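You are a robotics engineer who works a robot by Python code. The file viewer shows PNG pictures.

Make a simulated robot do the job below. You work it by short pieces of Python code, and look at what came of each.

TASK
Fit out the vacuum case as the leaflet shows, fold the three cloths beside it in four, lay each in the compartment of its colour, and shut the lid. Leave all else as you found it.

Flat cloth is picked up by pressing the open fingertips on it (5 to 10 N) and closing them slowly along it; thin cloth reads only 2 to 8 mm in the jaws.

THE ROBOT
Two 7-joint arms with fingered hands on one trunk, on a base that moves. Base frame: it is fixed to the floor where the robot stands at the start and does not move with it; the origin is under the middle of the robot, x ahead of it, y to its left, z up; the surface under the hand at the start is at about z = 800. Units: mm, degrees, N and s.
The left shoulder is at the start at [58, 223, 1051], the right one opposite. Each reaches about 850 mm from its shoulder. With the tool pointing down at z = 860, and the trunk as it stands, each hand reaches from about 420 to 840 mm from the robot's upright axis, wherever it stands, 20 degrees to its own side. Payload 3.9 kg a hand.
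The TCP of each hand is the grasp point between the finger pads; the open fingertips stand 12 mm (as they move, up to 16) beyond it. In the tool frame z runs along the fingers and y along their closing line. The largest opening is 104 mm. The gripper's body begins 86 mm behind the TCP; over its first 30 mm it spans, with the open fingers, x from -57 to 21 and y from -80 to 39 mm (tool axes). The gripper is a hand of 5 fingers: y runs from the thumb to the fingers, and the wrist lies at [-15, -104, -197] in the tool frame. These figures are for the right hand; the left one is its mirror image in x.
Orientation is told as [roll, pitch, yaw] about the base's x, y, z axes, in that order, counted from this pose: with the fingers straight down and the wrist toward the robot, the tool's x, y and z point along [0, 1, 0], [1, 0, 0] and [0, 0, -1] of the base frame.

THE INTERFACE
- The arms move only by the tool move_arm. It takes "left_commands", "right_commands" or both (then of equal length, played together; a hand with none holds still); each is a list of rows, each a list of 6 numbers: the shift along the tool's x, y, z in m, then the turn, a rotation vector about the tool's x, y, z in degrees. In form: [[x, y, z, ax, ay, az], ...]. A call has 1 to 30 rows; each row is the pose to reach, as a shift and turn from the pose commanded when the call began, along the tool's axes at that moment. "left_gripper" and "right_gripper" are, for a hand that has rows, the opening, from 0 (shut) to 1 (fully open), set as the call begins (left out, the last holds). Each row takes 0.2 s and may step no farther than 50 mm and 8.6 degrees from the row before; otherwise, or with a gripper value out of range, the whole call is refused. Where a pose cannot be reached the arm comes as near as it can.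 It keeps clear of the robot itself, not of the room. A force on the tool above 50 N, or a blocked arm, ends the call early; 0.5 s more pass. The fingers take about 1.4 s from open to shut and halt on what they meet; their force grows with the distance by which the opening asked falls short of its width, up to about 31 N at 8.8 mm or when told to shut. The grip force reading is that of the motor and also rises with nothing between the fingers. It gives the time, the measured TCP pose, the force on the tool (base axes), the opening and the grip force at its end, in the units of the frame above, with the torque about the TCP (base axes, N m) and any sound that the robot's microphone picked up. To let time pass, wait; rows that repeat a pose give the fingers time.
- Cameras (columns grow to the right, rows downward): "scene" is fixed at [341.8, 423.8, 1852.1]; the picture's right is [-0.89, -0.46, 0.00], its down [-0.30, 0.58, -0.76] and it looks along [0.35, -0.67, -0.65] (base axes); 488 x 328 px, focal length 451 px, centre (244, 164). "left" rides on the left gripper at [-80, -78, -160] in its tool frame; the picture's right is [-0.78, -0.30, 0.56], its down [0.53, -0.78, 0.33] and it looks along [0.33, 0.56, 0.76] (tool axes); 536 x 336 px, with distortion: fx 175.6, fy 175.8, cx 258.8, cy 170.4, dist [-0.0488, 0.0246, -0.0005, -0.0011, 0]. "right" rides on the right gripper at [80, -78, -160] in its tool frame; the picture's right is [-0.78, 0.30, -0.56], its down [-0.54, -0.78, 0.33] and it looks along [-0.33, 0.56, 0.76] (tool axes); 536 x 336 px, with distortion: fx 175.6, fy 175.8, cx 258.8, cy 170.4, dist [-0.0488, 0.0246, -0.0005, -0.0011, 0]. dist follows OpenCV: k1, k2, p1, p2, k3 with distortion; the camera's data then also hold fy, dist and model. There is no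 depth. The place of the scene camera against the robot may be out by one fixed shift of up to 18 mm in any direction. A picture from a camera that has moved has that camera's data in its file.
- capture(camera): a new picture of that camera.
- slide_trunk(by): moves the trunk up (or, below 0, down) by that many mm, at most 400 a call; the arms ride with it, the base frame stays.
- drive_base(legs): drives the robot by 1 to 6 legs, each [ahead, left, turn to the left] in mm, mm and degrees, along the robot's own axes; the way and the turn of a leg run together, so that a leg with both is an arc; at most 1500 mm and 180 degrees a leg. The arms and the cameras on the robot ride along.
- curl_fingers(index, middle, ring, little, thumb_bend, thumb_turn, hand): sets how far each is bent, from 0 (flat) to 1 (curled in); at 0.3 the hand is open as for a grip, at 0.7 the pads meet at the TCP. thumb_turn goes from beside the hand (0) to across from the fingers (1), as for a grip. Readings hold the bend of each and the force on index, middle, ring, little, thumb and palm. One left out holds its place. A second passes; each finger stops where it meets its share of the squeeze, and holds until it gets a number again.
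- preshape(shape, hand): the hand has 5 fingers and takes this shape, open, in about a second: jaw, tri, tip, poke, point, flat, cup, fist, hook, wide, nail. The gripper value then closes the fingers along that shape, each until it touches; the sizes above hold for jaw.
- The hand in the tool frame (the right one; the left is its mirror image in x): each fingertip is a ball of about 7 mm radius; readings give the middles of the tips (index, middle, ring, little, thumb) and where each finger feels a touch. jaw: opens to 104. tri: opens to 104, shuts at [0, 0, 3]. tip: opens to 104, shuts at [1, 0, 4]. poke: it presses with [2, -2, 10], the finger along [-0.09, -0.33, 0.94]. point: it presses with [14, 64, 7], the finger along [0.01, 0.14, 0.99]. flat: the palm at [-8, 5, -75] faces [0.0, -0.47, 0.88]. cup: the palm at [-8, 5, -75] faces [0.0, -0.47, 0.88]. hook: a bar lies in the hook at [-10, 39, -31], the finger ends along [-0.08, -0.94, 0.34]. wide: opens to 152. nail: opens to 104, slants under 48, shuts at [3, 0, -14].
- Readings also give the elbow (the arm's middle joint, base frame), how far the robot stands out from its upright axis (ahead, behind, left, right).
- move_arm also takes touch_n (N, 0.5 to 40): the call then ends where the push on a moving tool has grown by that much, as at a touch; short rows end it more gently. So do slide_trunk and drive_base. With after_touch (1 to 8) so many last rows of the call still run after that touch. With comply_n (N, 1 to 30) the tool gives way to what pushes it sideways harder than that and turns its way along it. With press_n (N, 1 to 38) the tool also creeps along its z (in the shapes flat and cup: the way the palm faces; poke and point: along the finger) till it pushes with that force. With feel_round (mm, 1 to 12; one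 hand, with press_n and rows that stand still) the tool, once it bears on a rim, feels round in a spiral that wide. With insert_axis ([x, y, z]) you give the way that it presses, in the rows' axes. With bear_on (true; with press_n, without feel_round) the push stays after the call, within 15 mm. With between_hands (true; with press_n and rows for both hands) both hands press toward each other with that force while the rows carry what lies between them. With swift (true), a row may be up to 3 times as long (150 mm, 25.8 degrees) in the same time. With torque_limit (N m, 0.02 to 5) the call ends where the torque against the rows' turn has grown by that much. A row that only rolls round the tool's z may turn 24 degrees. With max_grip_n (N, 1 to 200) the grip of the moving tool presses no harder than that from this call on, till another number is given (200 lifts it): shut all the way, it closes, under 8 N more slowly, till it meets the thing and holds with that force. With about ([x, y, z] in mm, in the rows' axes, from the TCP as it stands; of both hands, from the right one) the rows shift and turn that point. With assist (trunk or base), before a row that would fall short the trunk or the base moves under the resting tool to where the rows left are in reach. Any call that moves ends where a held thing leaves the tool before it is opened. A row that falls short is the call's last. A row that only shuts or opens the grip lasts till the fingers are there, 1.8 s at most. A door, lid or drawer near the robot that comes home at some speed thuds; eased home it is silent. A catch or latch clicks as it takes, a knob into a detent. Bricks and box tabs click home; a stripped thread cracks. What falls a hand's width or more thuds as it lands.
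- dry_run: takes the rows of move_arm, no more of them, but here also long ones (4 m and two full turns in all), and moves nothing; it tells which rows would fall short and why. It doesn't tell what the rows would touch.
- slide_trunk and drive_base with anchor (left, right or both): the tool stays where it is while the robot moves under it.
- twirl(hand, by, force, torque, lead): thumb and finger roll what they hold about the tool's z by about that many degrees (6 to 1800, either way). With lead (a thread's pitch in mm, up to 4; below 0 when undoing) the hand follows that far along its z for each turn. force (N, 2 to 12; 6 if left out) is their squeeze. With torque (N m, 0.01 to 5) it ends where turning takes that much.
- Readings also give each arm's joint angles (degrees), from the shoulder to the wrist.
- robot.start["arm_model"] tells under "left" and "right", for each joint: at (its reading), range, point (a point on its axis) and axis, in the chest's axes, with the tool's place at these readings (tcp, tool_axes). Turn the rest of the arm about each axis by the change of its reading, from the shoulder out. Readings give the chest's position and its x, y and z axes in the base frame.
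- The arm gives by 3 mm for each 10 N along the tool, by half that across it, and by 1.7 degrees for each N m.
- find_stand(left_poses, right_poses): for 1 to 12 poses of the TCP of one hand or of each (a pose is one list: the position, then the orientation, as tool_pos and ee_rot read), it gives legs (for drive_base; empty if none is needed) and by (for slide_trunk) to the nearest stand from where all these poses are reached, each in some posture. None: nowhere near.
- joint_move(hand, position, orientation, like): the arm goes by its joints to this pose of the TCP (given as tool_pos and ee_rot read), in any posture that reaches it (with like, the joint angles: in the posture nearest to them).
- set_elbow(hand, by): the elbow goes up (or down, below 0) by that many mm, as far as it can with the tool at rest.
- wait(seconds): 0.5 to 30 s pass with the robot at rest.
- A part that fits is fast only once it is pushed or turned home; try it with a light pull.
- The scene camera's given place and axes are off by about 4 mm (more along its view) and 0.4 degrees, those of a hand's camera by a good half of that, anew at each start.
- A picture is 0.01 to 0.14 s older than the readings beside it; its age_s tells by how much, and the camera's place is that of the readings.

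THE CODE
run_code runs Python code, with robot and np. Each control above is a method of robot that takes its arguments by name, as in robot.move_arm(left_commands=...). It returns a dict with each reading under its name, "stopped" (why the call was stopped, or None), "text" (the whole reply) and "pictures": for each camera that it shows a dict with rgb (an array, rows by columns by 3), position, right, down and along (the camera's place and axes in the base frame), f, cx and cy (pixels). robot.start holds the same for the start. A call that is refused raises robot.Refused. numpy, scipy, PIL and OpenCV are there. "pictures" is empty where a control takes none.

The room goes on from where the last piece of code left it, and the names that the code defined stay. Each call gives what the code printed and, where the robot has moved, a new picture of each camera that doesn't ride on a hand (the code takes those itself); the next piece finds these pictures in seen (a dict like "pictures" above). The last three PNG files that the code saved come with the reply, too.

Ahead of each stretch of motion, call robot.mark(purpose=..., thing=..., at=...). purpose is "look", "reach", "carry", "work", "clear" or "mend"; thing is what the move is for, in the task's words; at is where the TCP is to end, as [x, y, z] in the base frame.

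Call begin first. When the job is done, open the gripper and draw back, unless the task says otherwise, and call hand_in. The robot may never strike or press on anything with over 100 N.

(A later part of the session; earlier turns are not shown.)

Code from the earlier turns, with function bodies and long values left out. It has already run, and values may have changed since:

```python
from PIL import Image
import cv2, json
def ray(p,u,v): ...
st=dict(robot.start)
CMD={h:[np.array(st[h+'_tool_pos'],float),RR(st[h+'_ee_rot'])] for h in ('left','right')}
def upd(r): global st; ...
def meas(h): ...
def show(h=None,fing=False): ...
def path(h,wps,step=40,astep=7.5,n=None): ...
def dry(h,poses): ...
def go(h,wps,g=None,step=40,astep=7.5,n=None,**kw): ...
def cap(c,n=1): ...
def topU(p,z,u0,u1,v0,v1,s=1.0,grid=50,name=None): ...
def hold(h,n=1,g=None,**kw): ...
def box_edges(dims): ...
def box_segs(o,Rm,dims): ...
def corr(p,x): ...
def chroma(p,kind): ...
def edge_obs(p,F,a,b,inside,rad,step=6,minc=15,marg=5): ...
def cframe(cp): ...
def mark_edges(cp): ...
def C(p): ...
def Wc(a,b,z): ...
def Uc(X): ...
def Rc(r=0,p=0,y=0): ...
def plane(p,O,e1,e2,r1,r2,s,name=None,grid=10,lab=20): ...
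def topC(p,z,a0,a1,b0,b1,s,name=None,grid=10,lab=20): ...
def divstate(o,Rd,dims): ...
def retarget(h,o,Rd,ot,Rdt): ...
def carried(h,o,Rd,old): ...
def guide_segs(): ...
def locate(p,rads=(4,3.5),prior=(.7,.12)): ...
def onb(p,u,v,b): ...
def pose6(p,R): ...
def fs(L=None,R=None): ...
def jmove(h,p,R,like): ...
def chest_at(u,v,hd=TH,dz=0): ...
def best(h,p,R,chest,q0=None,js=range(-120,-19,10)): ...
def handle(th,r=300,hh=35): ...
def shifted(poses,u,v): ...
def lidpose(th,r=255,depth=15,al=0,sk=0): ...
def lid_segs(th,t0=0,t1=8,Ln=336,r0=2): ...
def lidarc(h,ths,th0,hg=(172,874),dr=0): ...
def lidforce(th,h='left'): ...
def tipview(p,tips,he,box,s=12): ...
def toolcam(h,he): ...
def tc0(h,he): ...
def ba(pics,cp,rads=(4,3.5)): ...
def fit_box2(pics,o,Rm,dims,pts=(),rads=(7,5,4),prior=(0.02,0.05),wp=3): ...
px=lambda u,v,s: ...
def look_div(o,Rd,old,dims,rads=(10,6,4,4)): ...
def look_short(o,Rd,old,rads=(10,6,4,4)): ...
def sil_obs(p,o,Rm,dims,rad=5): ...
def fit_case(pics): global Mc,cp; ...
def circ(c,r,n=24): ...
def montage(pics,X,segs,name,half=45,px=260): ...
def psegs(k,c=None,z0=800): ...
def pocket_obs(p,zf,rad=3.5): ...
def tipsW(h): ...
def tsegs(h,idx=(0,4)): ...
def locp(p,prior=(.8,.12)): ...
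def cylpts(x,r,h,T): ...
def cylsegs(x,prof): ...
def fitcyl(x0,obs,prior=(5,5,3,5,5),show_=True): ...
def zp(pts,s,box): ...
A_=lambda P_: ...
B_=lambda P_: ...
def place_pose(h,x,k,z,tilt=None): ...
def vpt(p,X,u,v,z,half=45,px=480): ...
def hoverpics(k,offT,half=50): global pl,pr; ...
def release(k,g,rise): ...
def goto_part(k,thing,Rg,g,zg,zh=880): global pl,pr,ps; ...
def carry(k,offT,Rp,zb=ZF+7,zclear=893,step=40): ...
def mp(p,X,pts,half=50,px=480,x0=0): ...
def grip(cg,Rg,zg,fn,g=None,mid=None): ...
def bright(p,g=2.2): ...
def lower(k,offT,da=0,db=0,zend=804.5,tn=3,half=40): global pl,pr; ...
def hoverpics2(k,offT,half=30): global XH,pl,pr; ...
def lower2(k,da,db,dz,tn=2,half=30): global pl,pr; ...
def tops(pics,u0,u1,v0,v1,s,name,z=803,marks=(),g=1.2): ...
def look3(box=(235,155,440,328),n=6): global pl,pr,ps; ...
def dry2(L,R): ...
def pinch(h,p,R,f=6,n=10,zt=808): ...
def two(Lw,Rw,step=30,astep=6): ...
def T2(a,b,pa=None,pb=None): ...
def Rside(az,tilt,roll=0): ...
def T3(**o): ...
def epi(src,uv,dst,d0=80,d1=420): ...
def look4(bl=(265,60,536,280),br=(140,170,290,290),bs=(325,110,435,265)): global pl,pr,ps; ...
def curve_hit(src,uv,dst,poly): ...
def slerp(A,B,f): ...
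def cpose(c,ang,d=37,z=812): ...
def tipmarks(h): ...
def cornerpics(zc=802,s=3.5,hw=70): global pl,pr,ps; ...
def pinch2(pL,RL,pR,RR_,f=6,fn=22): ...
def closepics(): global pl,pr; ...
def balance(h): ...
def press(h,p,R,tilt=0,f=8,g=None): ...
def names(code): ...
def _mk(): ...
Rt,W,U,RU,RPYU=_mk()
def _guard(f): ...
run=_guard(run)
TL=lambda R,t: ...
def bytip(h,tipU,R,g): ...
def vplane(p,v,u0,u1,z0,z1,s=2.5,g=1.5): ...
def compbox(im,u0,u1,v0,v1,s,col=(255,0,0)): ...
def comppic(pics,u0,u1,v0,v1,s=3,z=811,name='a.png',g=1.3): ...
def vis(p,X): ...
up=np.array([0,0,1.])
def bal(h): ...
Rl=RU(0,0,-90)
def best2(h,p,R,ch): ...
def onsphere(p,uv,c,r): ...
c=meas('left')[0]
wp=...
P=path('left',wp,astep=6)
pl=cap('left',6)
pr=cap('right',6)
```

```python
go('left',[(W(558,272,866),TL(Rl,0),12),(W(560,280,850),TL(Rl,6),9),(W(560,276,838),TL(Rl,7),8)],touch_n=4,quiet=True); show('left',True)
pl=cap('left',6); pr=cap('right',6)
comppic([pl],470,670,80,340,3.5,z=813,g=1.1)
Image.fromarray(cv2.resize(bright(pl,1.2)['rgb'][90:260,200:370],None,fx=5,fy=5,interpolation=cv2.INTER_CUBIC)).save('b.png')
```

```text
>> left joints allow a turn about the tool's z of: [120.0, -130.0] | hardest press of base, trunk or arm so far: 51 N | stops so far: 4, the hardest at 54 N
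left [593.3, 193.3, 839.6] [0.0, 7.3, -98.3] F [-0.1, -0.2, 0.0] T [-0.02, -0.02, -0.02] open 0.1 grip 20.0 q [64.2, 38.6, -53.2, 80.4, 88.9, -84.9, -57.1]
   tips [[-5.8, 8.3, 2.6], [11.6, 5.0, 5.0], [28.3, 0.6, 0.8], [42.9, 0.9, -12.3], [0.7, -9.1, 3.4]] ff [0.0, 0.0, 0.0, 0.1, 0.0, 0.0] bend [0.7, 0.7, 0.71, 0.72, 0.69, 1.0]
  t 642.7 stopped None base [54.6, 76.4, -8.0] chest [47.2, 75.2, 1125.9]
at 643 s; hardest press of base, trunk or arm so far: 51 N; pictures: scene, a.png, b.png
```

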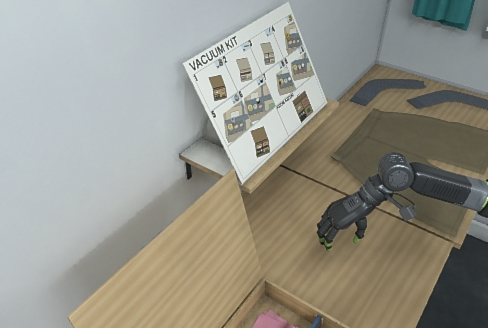

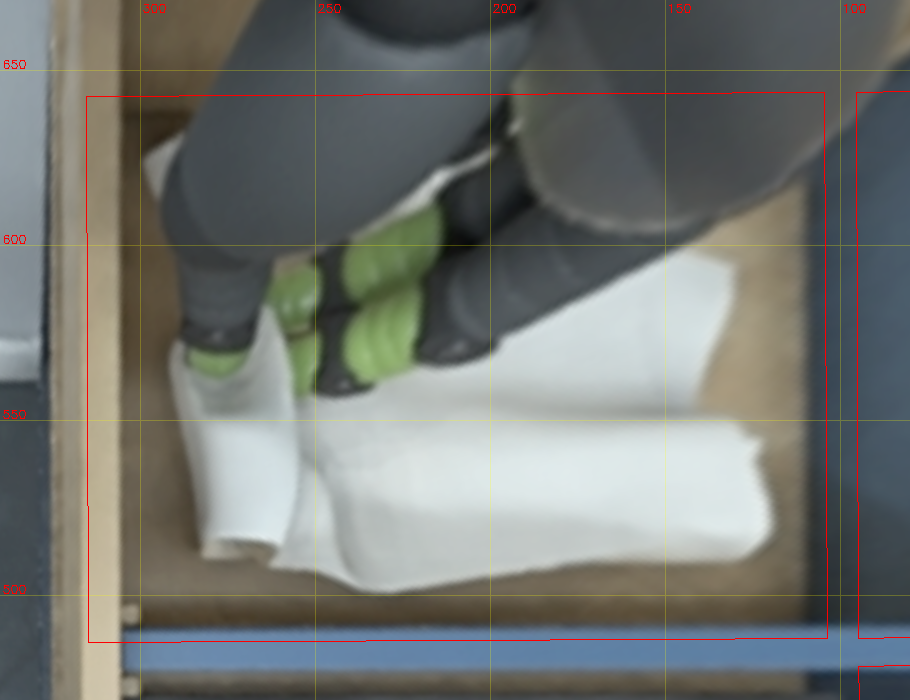

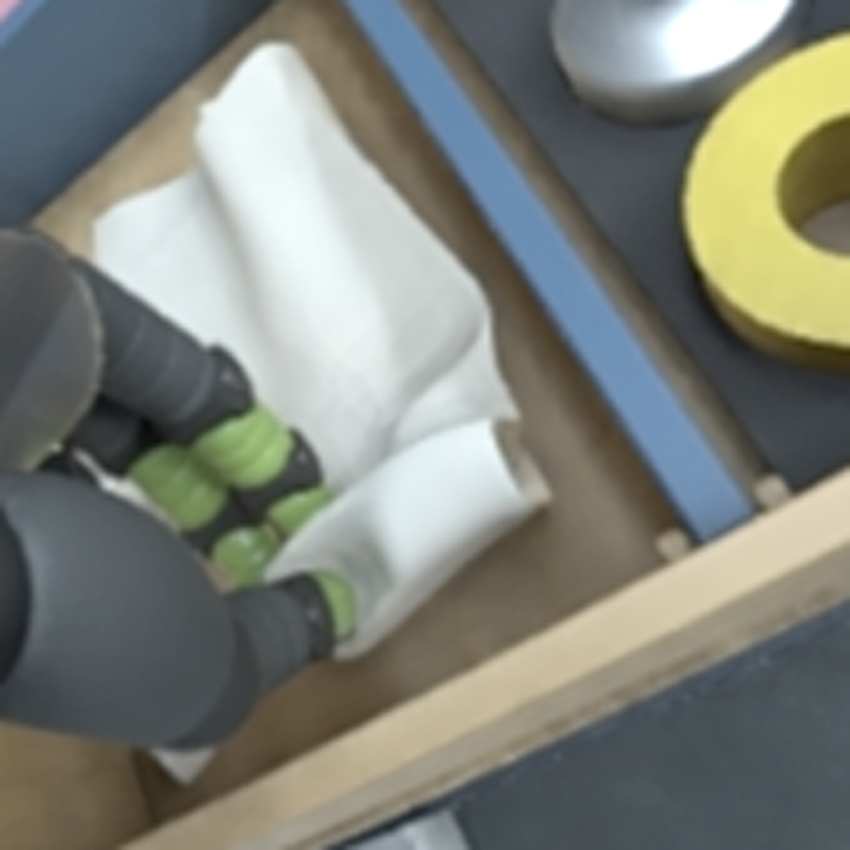

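```python
robot.mark(purpose='clear',thing='white cloth',at=list(map(float,W(556,240,925))))
go('left',[(W(560,270,840),None)],g=0.26,n=3,quiet=True)
go('left',[(W(560,268,878),None,12),(W(572,240,920),RU(0,0,-88),25)],quiet=True); show('left')
pl=cap('left',6); pr=cap('right',6)
comppic([pl,pr],470,670,80,340,3,z=815,g=1.1)
Image.fromarray(cv2.resize(bright(pl,1.2)['rgb'][100:336,150:480],None,fx=4,fy=4,interpolation=cv2.INTER_CUBIC)).save('b.png')
```

```text
>> left joints allow a turn about the tool's z of: [120.0, -130.0] | hardest press of base, trunk or arm so far: 51 N | stops so far: 4, the hardest at 54 N
  >> left joints allow a turn about the tool's z of: [120.0, -220.0] | hardest press of base, trunk or arm so far: 51 N | stops so far: 4, the hardest at 54 N
left [599.9, 156.0, 920.2] [0.3, 0.0, -96.1] F [-0.3, -0.3, -0.4] T [0.02, 0.0, 0.03] open 27.0 grip 0.0 q [69.7, 35.5, -48.4, 80.2, 93.7, -87.8, -50.7]
  t 646.3 stopped None base [54.6, 76.4, -8.0] chest [47.2, 75.1, 1125.9]
at 646 s; hardest press of base, trunk or arm so far: 51 N; pictures: scene, a.png, b.png
```

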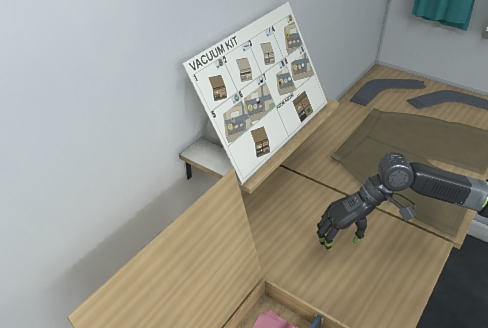

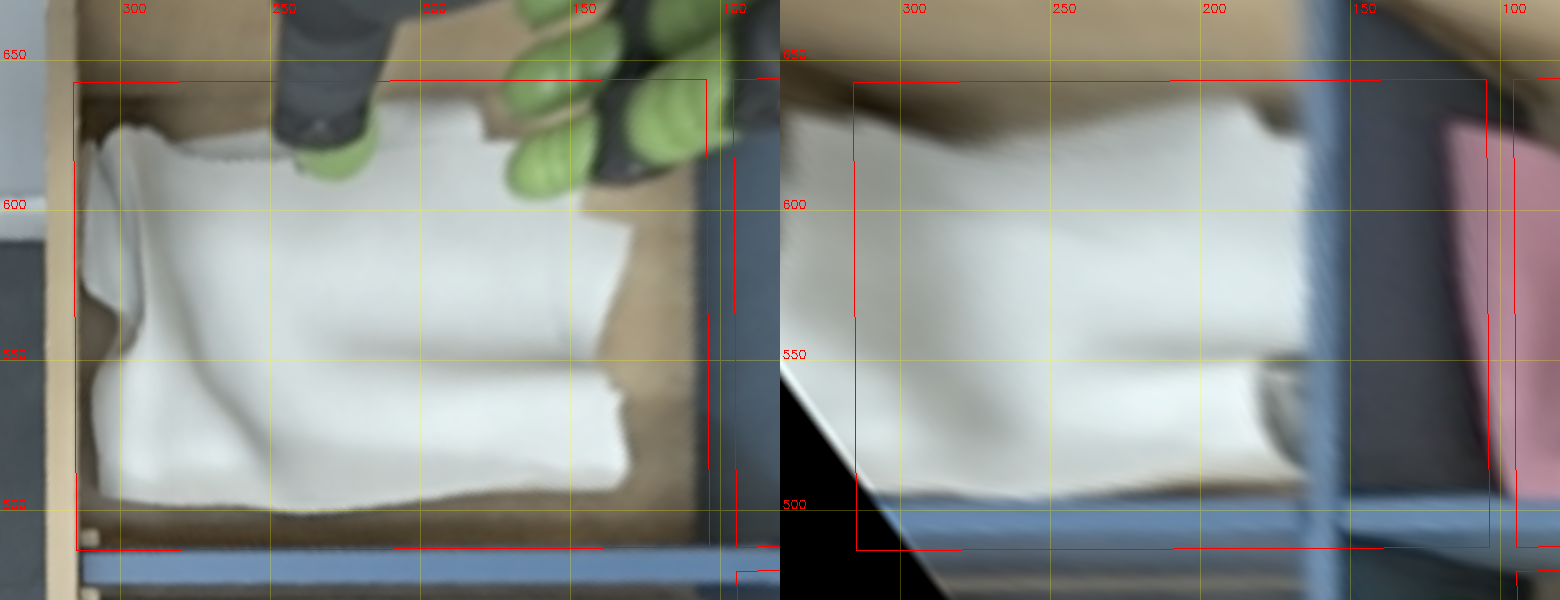

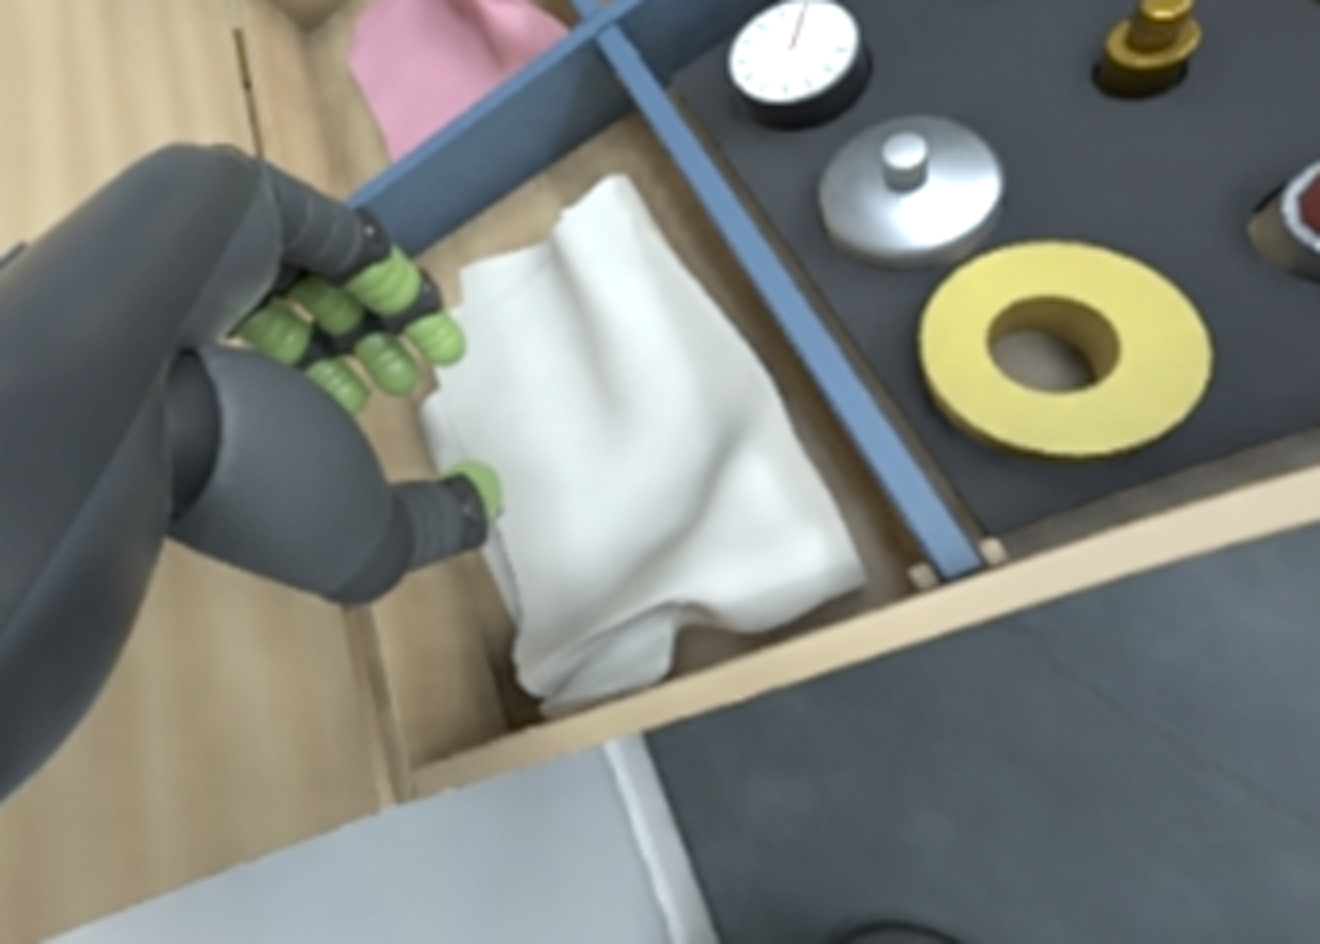

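```python
pl0=pl
robot.mark(purpose='look',thing='white cloth (its corners)',at=list(map(float,W(590,215,925))))
go('left',[(W(590,215,925),RU(0,0,-90),10)],g=0.8,n=4,quiet=True)
pl=cap('left',10)
def enh(p,lo=150,hi=245,g=1.0):
    q=dict(p); q['rgb']=np.clip((p['rgb'].astype(float)*g-lo)/(hi-lo)*255,0,255).astype(np.uint8); return q
print(np.percentile(pl['rgb'][170:250,260:330].mean(2),[5,50,95]))
im1=compbox(topU(C(bright(pl,1.1)),815,470,670,80,340,3.2,name=None),470,670,80,340,3.2)
im2=compbox(topU(C(enh(pl,150,225)),815,470,670,80,340,3.2,name=None),470,670,80,340,3.2)
Image.fromarray(np.hstack([im1,im2])).save('a.png')
Image.fromarray(cv2.resize(enh(pl,100,225)['rgb'][140:320,230:410],None,fx=5,fy=5,interpolation=cv2.INTER_CUBIC)).save('b.png')
```

```text
>> left joints allow a turn about the tool's z of: [70.0, -230.0] | hardest press of base, trunk or arm so far: 51 N | stops so far: 4, the hardest at 54 N
[ 78.         186.66666667 205.66666667]
at 648 s; hardest press of base, trunk or arm so far: 51 N; pictures: scene, a.png, b.png
```

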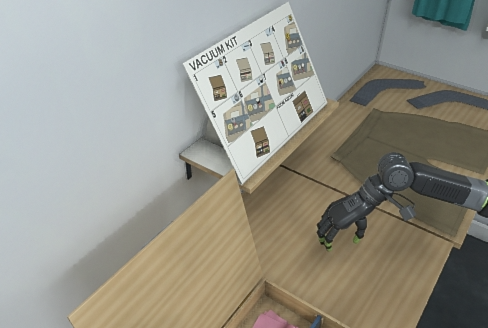

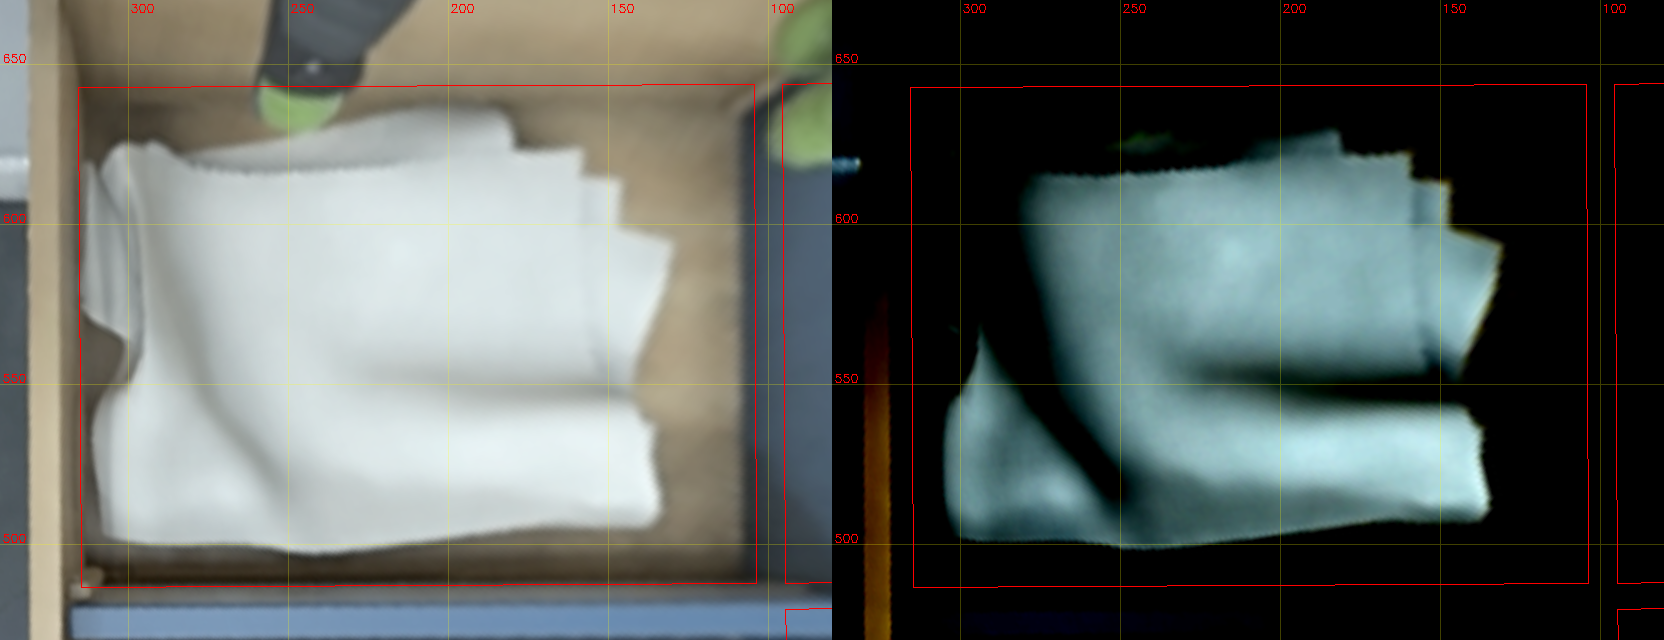

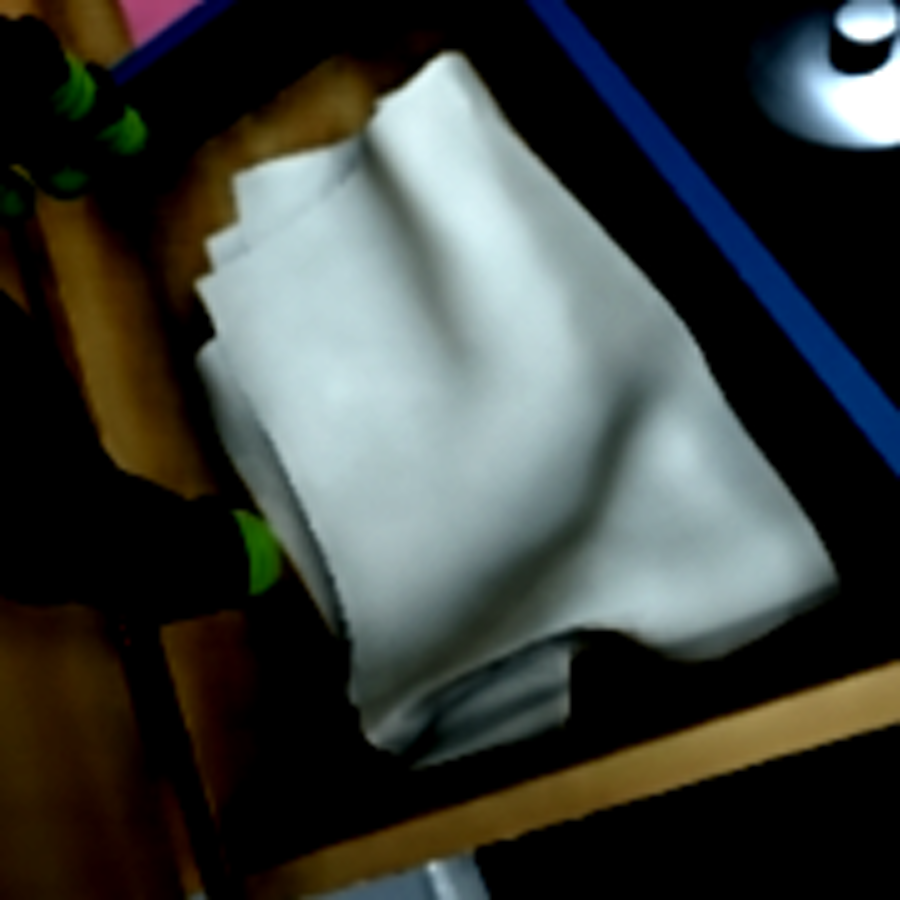

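```python
robot.mark(purpose='mend',thing='white cloth (square up the corners)',at=list(map(float,W(587,139,820))))
r=upd(robot.preshape(shape='poke',hand='left')); show('left',True)
def tippose(h,tipU,R,i=0):
    return W(*tipU)-R@np.array(st[h+'_fingertips'][i]),R
Rp=TL(RU(0,0,-3),-22)
ph,_=tippose('left',(587,139,862),Rp)
P=path('left',[(W(562,180,915),TL(RU(0,0,-45),-10),30),(ph+up*20+W(-10,0,0),Rp,25),(ph,Rp,20)],astep=8)
print(len(P),dry('left',P))
```

```text
left [615.7, 129.3, 924.3] [-0.1, 0.2, -98.1] F [0.0, 1.1, 0.4] T [0.0, 0.04, -0.01] open 0.0 grip 0.0 q [72.9, 29.9, -49.6, 73.4, 92.8, -89.1, -52.9]
   tips [[-2.2, 3.9, 3.5], [9.4, -3.9, -42.3], [25.2, -8.0, -49.7], [38.8, -8.0, -55.5], [-12.1, 2.2, -39.8]] ff [0.0, 0.0, 0.1, 0.0, 0.0, 0.0] bend [0.7, 0.9, 0.92, 0.92, 1.0, 0.92]
  t 649.1 stopped None base [54.6, 76.4, -8.0] chest [47.7, 74.5, 1126.0]
14 every row is in reach
left fingertips at the last pose, as now bent (base frame): [[600.0, 54.0, 862.0], [579.0, 70.0, 902.0], [576.0, 87.0, 908.0], [577.0, 101.0, 912.0], [582.0, 48.0, 901.0]]
at 649 s; hardest press of base, trunk or arm so far: 51 N; pictures: scene
```

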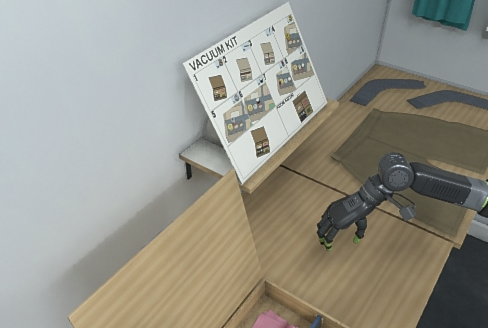

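```python
run(L=P,quiet=True); show('left',True); print(U(np.array(st['left_elbow'])))
pl=cap('left',10)
im1=compbox(topU(C(bright(pl,1.1)),810,470,670,80,340,3.2,name=None),470,670,80,340,3.2)
t=U(tipsW('left')[0]); print(t); cv2.circle(im1,(int((340-t[1])*3.2),int((670-t[0])*3.2)),22,(255,0,0),1)
Image.fromarray(im1).save('a.png')
Image.fromarray(cv2.resize(bright(pl,1.2)['rgb'],None,fx=2.5,fy=2.5,interpolation=cv2.INTER_CUBIC)).save('b.png')
```

```text
>> left joints allow a turn about the tool's z of: [240.0, -70.0] | hardest press of base, trunk or arm so far: 51 N | stops so far: 4, the hardest at 54 N
left [596.1, 58.3, 863.8] [0.2, -22.0, -11.6] F [0.2, 1.0, 0.5] T [0.01, 0.0, 0.0] open 0.0 grip 0.1 q [47.7, 24.4, -56.8, 113.1, 0.6, -81.8, 58.2]
   tips [[-2.1, 0.3, 3.1], [9.0, -3.8, -46.9], [25.1, -7.5, -54.9], [37.1, -7.3, -62.0], [-6.0, -3.1, -41.4]] ff [0.1, 0.0, 0.0, 0.0, 0.0, 0.0] bend [0.71, 0.93, 0.95, 0.96, 1.0, 1.0]
  t 652.5 stopped None base [54.6, 76.4, -8.0] chest [47.0, 74.4, 1126.1]
[291.46025344 425.01592989 910.2       ]
[583.00607959 140.55404261 861.03133294]
at 652 s; hardest press of base, trunk or arm so far: 51 N; pictures: scene, a.png, b.png
```

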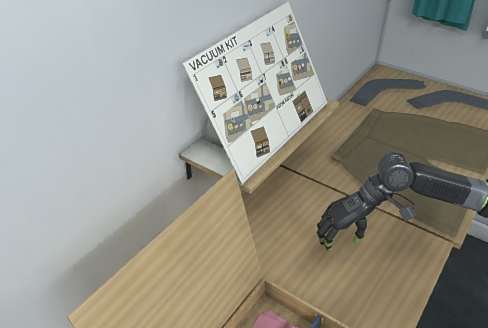

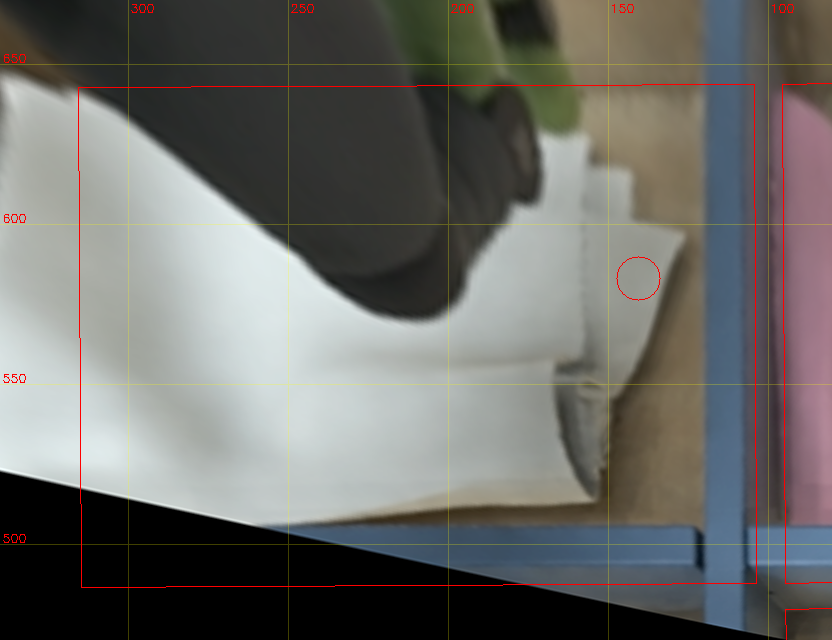

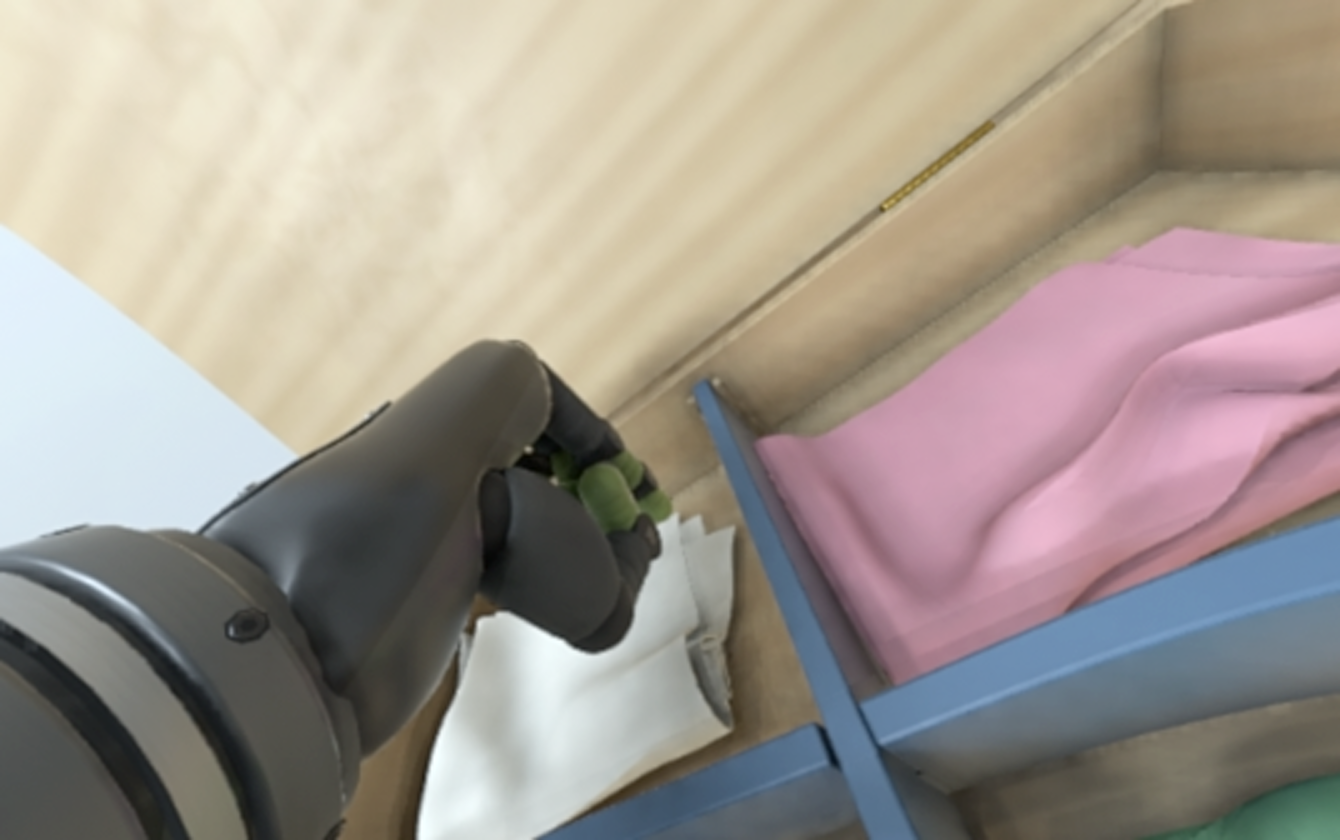

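```python
r=upd(robot.set_elbow(hand='left',by=90)); show('left'); print(U(np.array(st['left_elbow'])),r['text'][-300:])
```

```text
left [596.1, 58.2, 863.8] [0.2, -22.1, -11.5] F [-0.1, -0.8, 0.5] T [-0.03, -0.01, 0.01] open 0.0 grip 0.1 q [68.7, 31.5, -81.8, 113.0, 9.7, -79.8, 79.8]
  t 653.7 stopped None base [54.6, 76.3, -8.0] chest [47.0, 74.5, 1126.4]
[337.23726219 460.7099836  998.6       ] 0]
robot x, y, heading: [54.6, 76.3, -8.0]
stands out: [572.0, 397.0, 441.0, 603.0]
chest position: [47.0, 74.5, 1126.4]
chest axes: [[0.9865, -0.1416, -0.0829], [0.1422, 0.9898, 0.0014], [0.0818, -0.0131, 0.9966]]
hardest press of base, trunk or arm so far: 51 N
stops so far: 4, the hardest at 54 N
at 654 s; hardest press of base, trunk or arm so far: 51 N; pictures: scene
```

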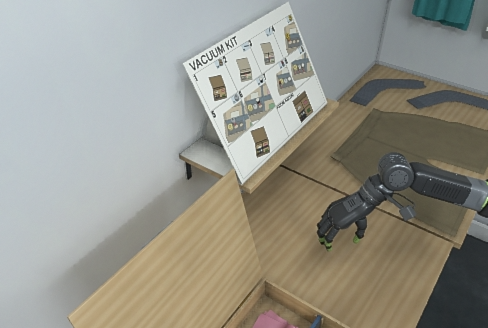

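```python
Rp=TL(RU(0,0,-3),-20)
p1,_=tippose('left',(587,137.5,830),Rp); p2,_=tippose('left',(587,137.5,818),Rp)
go('left',[(p1,Rp,16)],quiet=True,touch_n=5); e=U(np.array(st['left_elbow'])); print(e); assert e[2]>950 and st['stopped'] is None
go('left',[(p2,Rp,12)],quiet=True)
hold('left',3,press_n=3,quiet=True); show('left',True); print(U(np.array(st['left_elbow'])),U(tipsW('left')[0]))
pl=cap('left',6)
Image.fromarray(cv2.resize(bright(pl,1.2)['rgb'][140:290,200:350],None,fx=6,fy=6,interpolation=cv2.INTER_CUBIC)).save('b.png')
```

```text
>> left joints allow a turn about the tool's z of: [70.0, -60.0] | hardest press of base, trunk or arm so far: 51 N | stops so far: 4, the hardest at 54 N
[335.65707074 457.65335229 983.8       ]
  >> left joints allow a turn about the tool's z of: [70.0, -100.0] | hardest press of base, trunk or arm so far: 51 N | stops so far: 4, the hardest at 54 N
  >> left joints allow a turn about the tool's z of: [70.0, -100.0] | hardest press of base, trunk or arm so far: 51 N | stops so far: 4, the hardest at 54 N
left [600.8, 55.1, 818.2] [0.0, -20.3, -11.3] F [-0.6, 0.2, 1.4] T [-0.02, -0.01, 0.03] open 0.0 grip 0.0 q [65.7, 30.4, -84.0, 107.9, 7.1, -75.4, 81.7]
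   tips [[-2.1, 0.3, 3.1], [9.0, -3.8, -46.9], [25.1, -7.5, -54.9], [37.1, -7.3, -62.0], [-6.0, -3.1, -41.4]] ff [0.0, 0.0, 0.0, 0.0, 0.0, 0.1] bend [0.71, 0.93, 0.95, 0.96, 1.0, 1.0]
  t 656.8 stopped None base [54.6, 76.4, -8.0] chest [47.3, 73.9, 1124.1]
[329.28230208 454.91614122 982.8       ] [588.04002143 138.05782892 815.396625  ]
at 657 s; hardest press of base, trunk or arm so far: 51 N; pictures: scene, b.png
```

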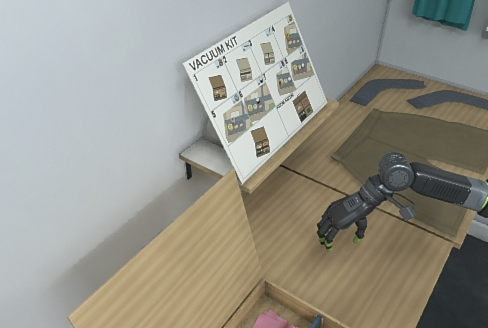

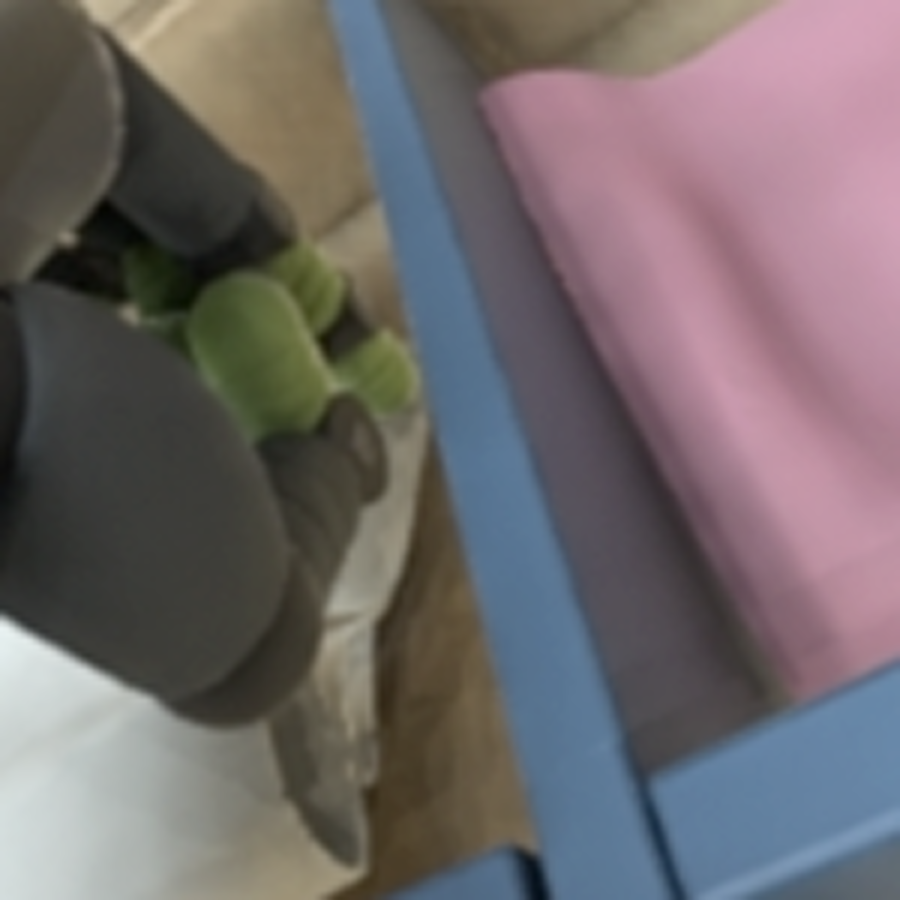

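```python
c=CMD['left'][0].copy()
run(L=[(c,Rp)]*2+[(c+W(20,18,0)*i/6,Rp) for i in range(1,7)]+[(c+W(20,18,0),Rp)],press_n=3,quiet=True); show('left',True); print(U(tipsW('left')[0]))
assert st['stopped'] is None
c=CMD['left'][0].copy()
go('left',[(c+up*25,Rp,13),(W(600,120,905),TL(RU(0,0,-25),-18),25)],quiet=True); show('left'); print(U(np.array(st['left_elbow'])))
pl=cap('left',10)
im1=compbox(topU(C(bright(pl,1.1)),812,470,670,80,340,3.2,name=None),470,670,80,340,3.2)
im2=compbox(topU(C(enh(pl,130,225)),812,470,670,80,340,3.2,name=None),470,670,80,340,3.2)
Image.fromarray(np.hstack([im1,im2])).save('a.png')
Image.fromarray(cv2.resize(bright(pl,1.2)['rgb'],None,fx=2.5,fy=2.5,interpolation=cv2.INTER_CUBIC)).save('b.png')
```

```text
>> left joints allow a turn about the tool's z of: [60.0, -70.0] | hardest press of base, trunk or arm so far: 51 N | stops so far: 4, the hardest at 54 N
left [621.4, 70.2, 818.1] [0.0, -19.5, -11.4] F [-1.1, -0.3, 2.0] T [-0.04, 0.0, 0.0] open 0.0 grip 0.0 q [66.4, 32.2, -82.7, 105.0, 9.7, -71.1, 79.3]
   tips [[-3.8, -6.9, -1.2], [9.0, -3.8, -46.9], [25.1, -7.5, -54.9], [37.1, -7.3, -62.0], [-6.0, -3.1, -41.4]] ff [0.0, 0.1, 0.1, 0.0, 0.0, 0.0] bend [0.74, 0.93, 0.95, 0.96, 1.0, 1.0]
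  t 659.0 stopped None base [54.6, 76.3, -8.0] chest [47.1, 73.9, 1124.1]
[597.9282487  154.70327193 816.92790246]
  >> left joints allow a turn about the tool's z of: [40.0, -130.0] | hardest press of base, trunk or arm so far: 51 N | stops so far: 4, the hardest at 54 N
left [612.5, 32.7, 904.5] [0.2, -18.1, -33.3] F [-0.1, -1.2, -0.3] T [0.0, 0.01, 0.01] open 0.0 grip 0.0 q [78.2, 35.9, -80.7, 108.1, 32.8, -57.5, 57.9]
  t 660.4 stopped None base [54.6, 76.3, -8.0] chest [47.6, 74.0, 1124.1]
[ 340.29740301  479.4379183  1047.4       ]
at 660 s; hardest press of base, trunk or arm so far: 51 N; pictures: scene, a.png, b.png
```

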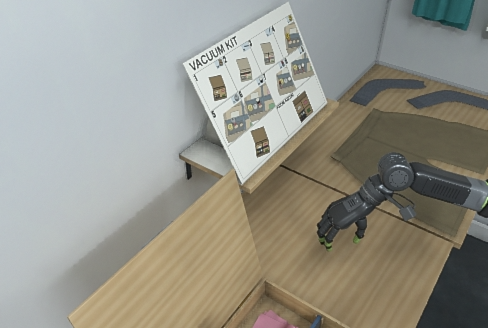

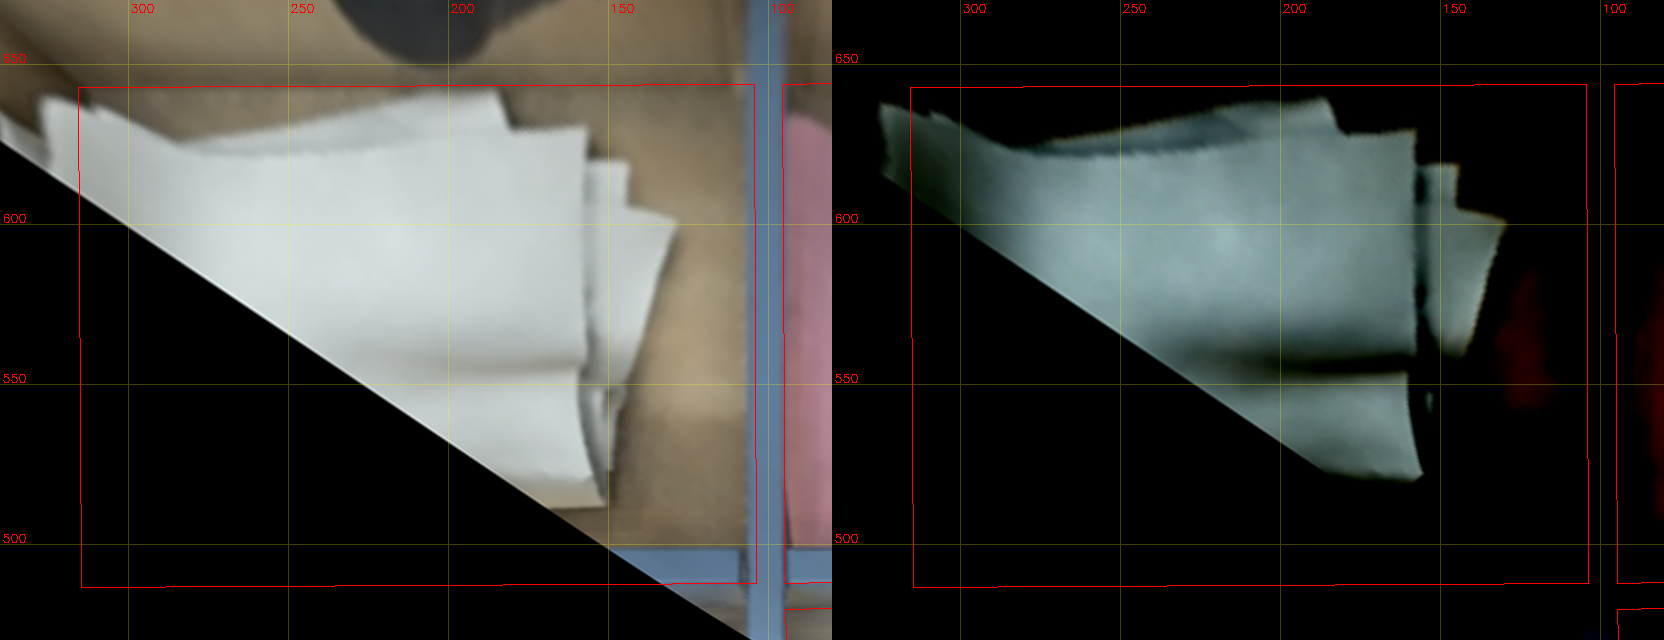

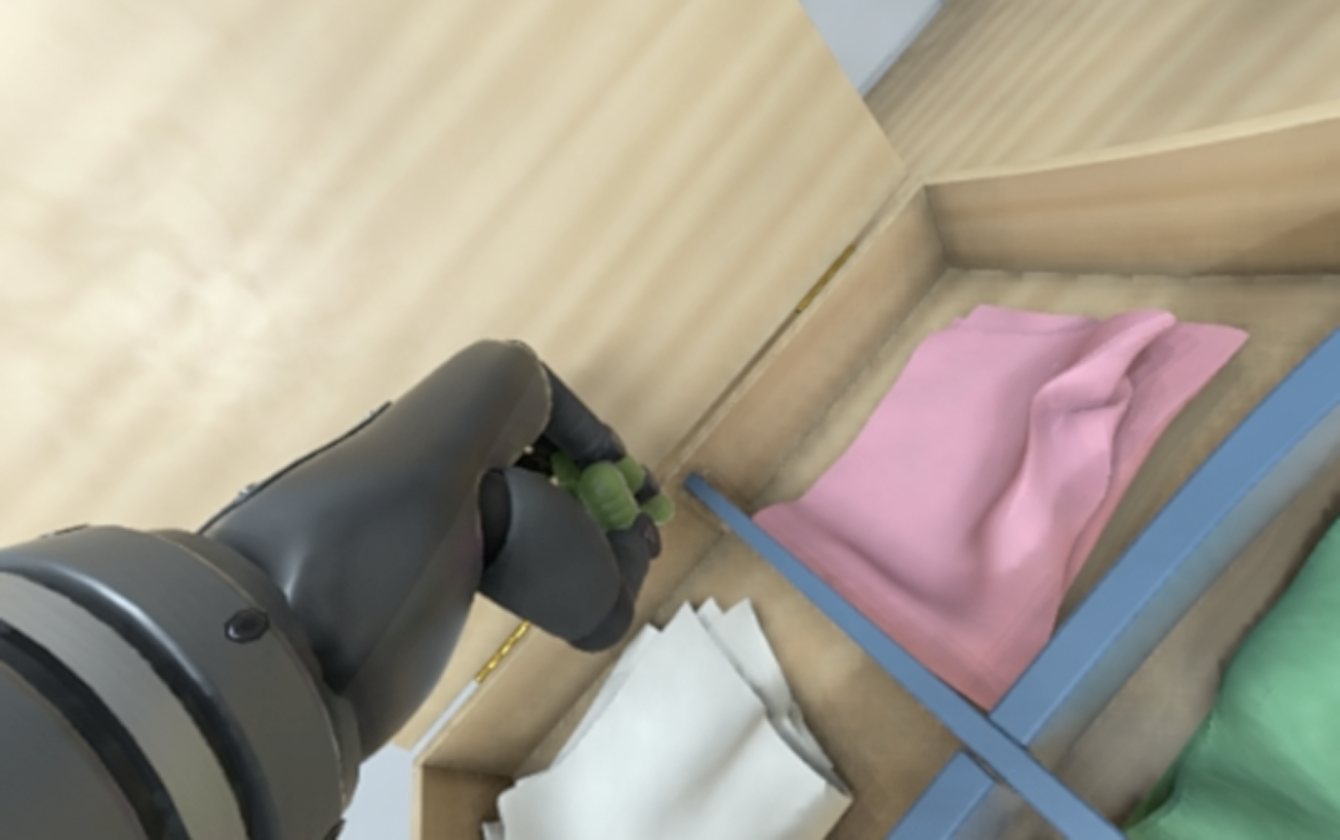

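```python
Rq=TL(RU(0,0,-3),-4)
robot.mark(purpose='mend',thing='white cloth (square up the corners)',at=list(map(float,W(560,215,820))))
go('left',[(W(552,212,885),Rq,25)],quiet=True); assert st['stopped'] is None
r=upd(robot.preshape(shape='point',hand='left')); show('left',True); print(U(np.array(st['left_elbow'])),U(tipsW('left')[0]))
pl=cap('left',10)
im1=compbox(topU(C(bright(pl,1.1)),812,470,670,80,340,3.2,name=None),470,670,80,340,3.2)
t=U(tipsW('left')[0]); cv2.circle(im1,(int((340-t[1])*3.2),int((670-t[0])*3.2)),22,(255,0,0),1)
Image.fromarray(im1).save('a.png')
Image.fromarray(cv2.resize(bright(pl,1.2)['rgb'],None,fx=2.5,fy=2.5,interpolation=cv2.INTER_CUBIC)).save('b.png')
```

```text
>> left joints allow a turn about the tool's z of: [220.0, -110.0] | hardest press of base, trunk or arm so far: 51 N | stops so far: 4, the hardest at 54 N
left [577.7, 129.6, 884.1] [-0.1, -4.2, -10.9] F [-0.4, -0.1, 0.9] T [0.0, -0.04, 0.07] open 0.0 grip 0.1 q [78.1, 42.7, -79.1, 116.0, 40.0, -80.0, 70.8]
   tips [[-13.8, 67.2, -2.2], [9.0, -8.0, -53.1], [25.2, -11.0, -58.1], [36.9, -10.2, -60.0], [-17.5, 33.2, -27.1]] ff [0.0, 0.0, 0.0, 0.1, 0.1, 0.0] bend [0.25, 0.97, 0.97, 0.95, 1.0, 0.59]
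  t 663.6 stopped None base [54.6, 76.4, -8.0] chest [47.5, 74.3, 1123.8]
[ 322.45169959  512.83403888 1052.4       ] [619.4415575  193.74153145 891.2397162 ]
at 664 s; hardest press of base, trunk or arm so far: 51 N; pictures: scene, a.png, b.png
```

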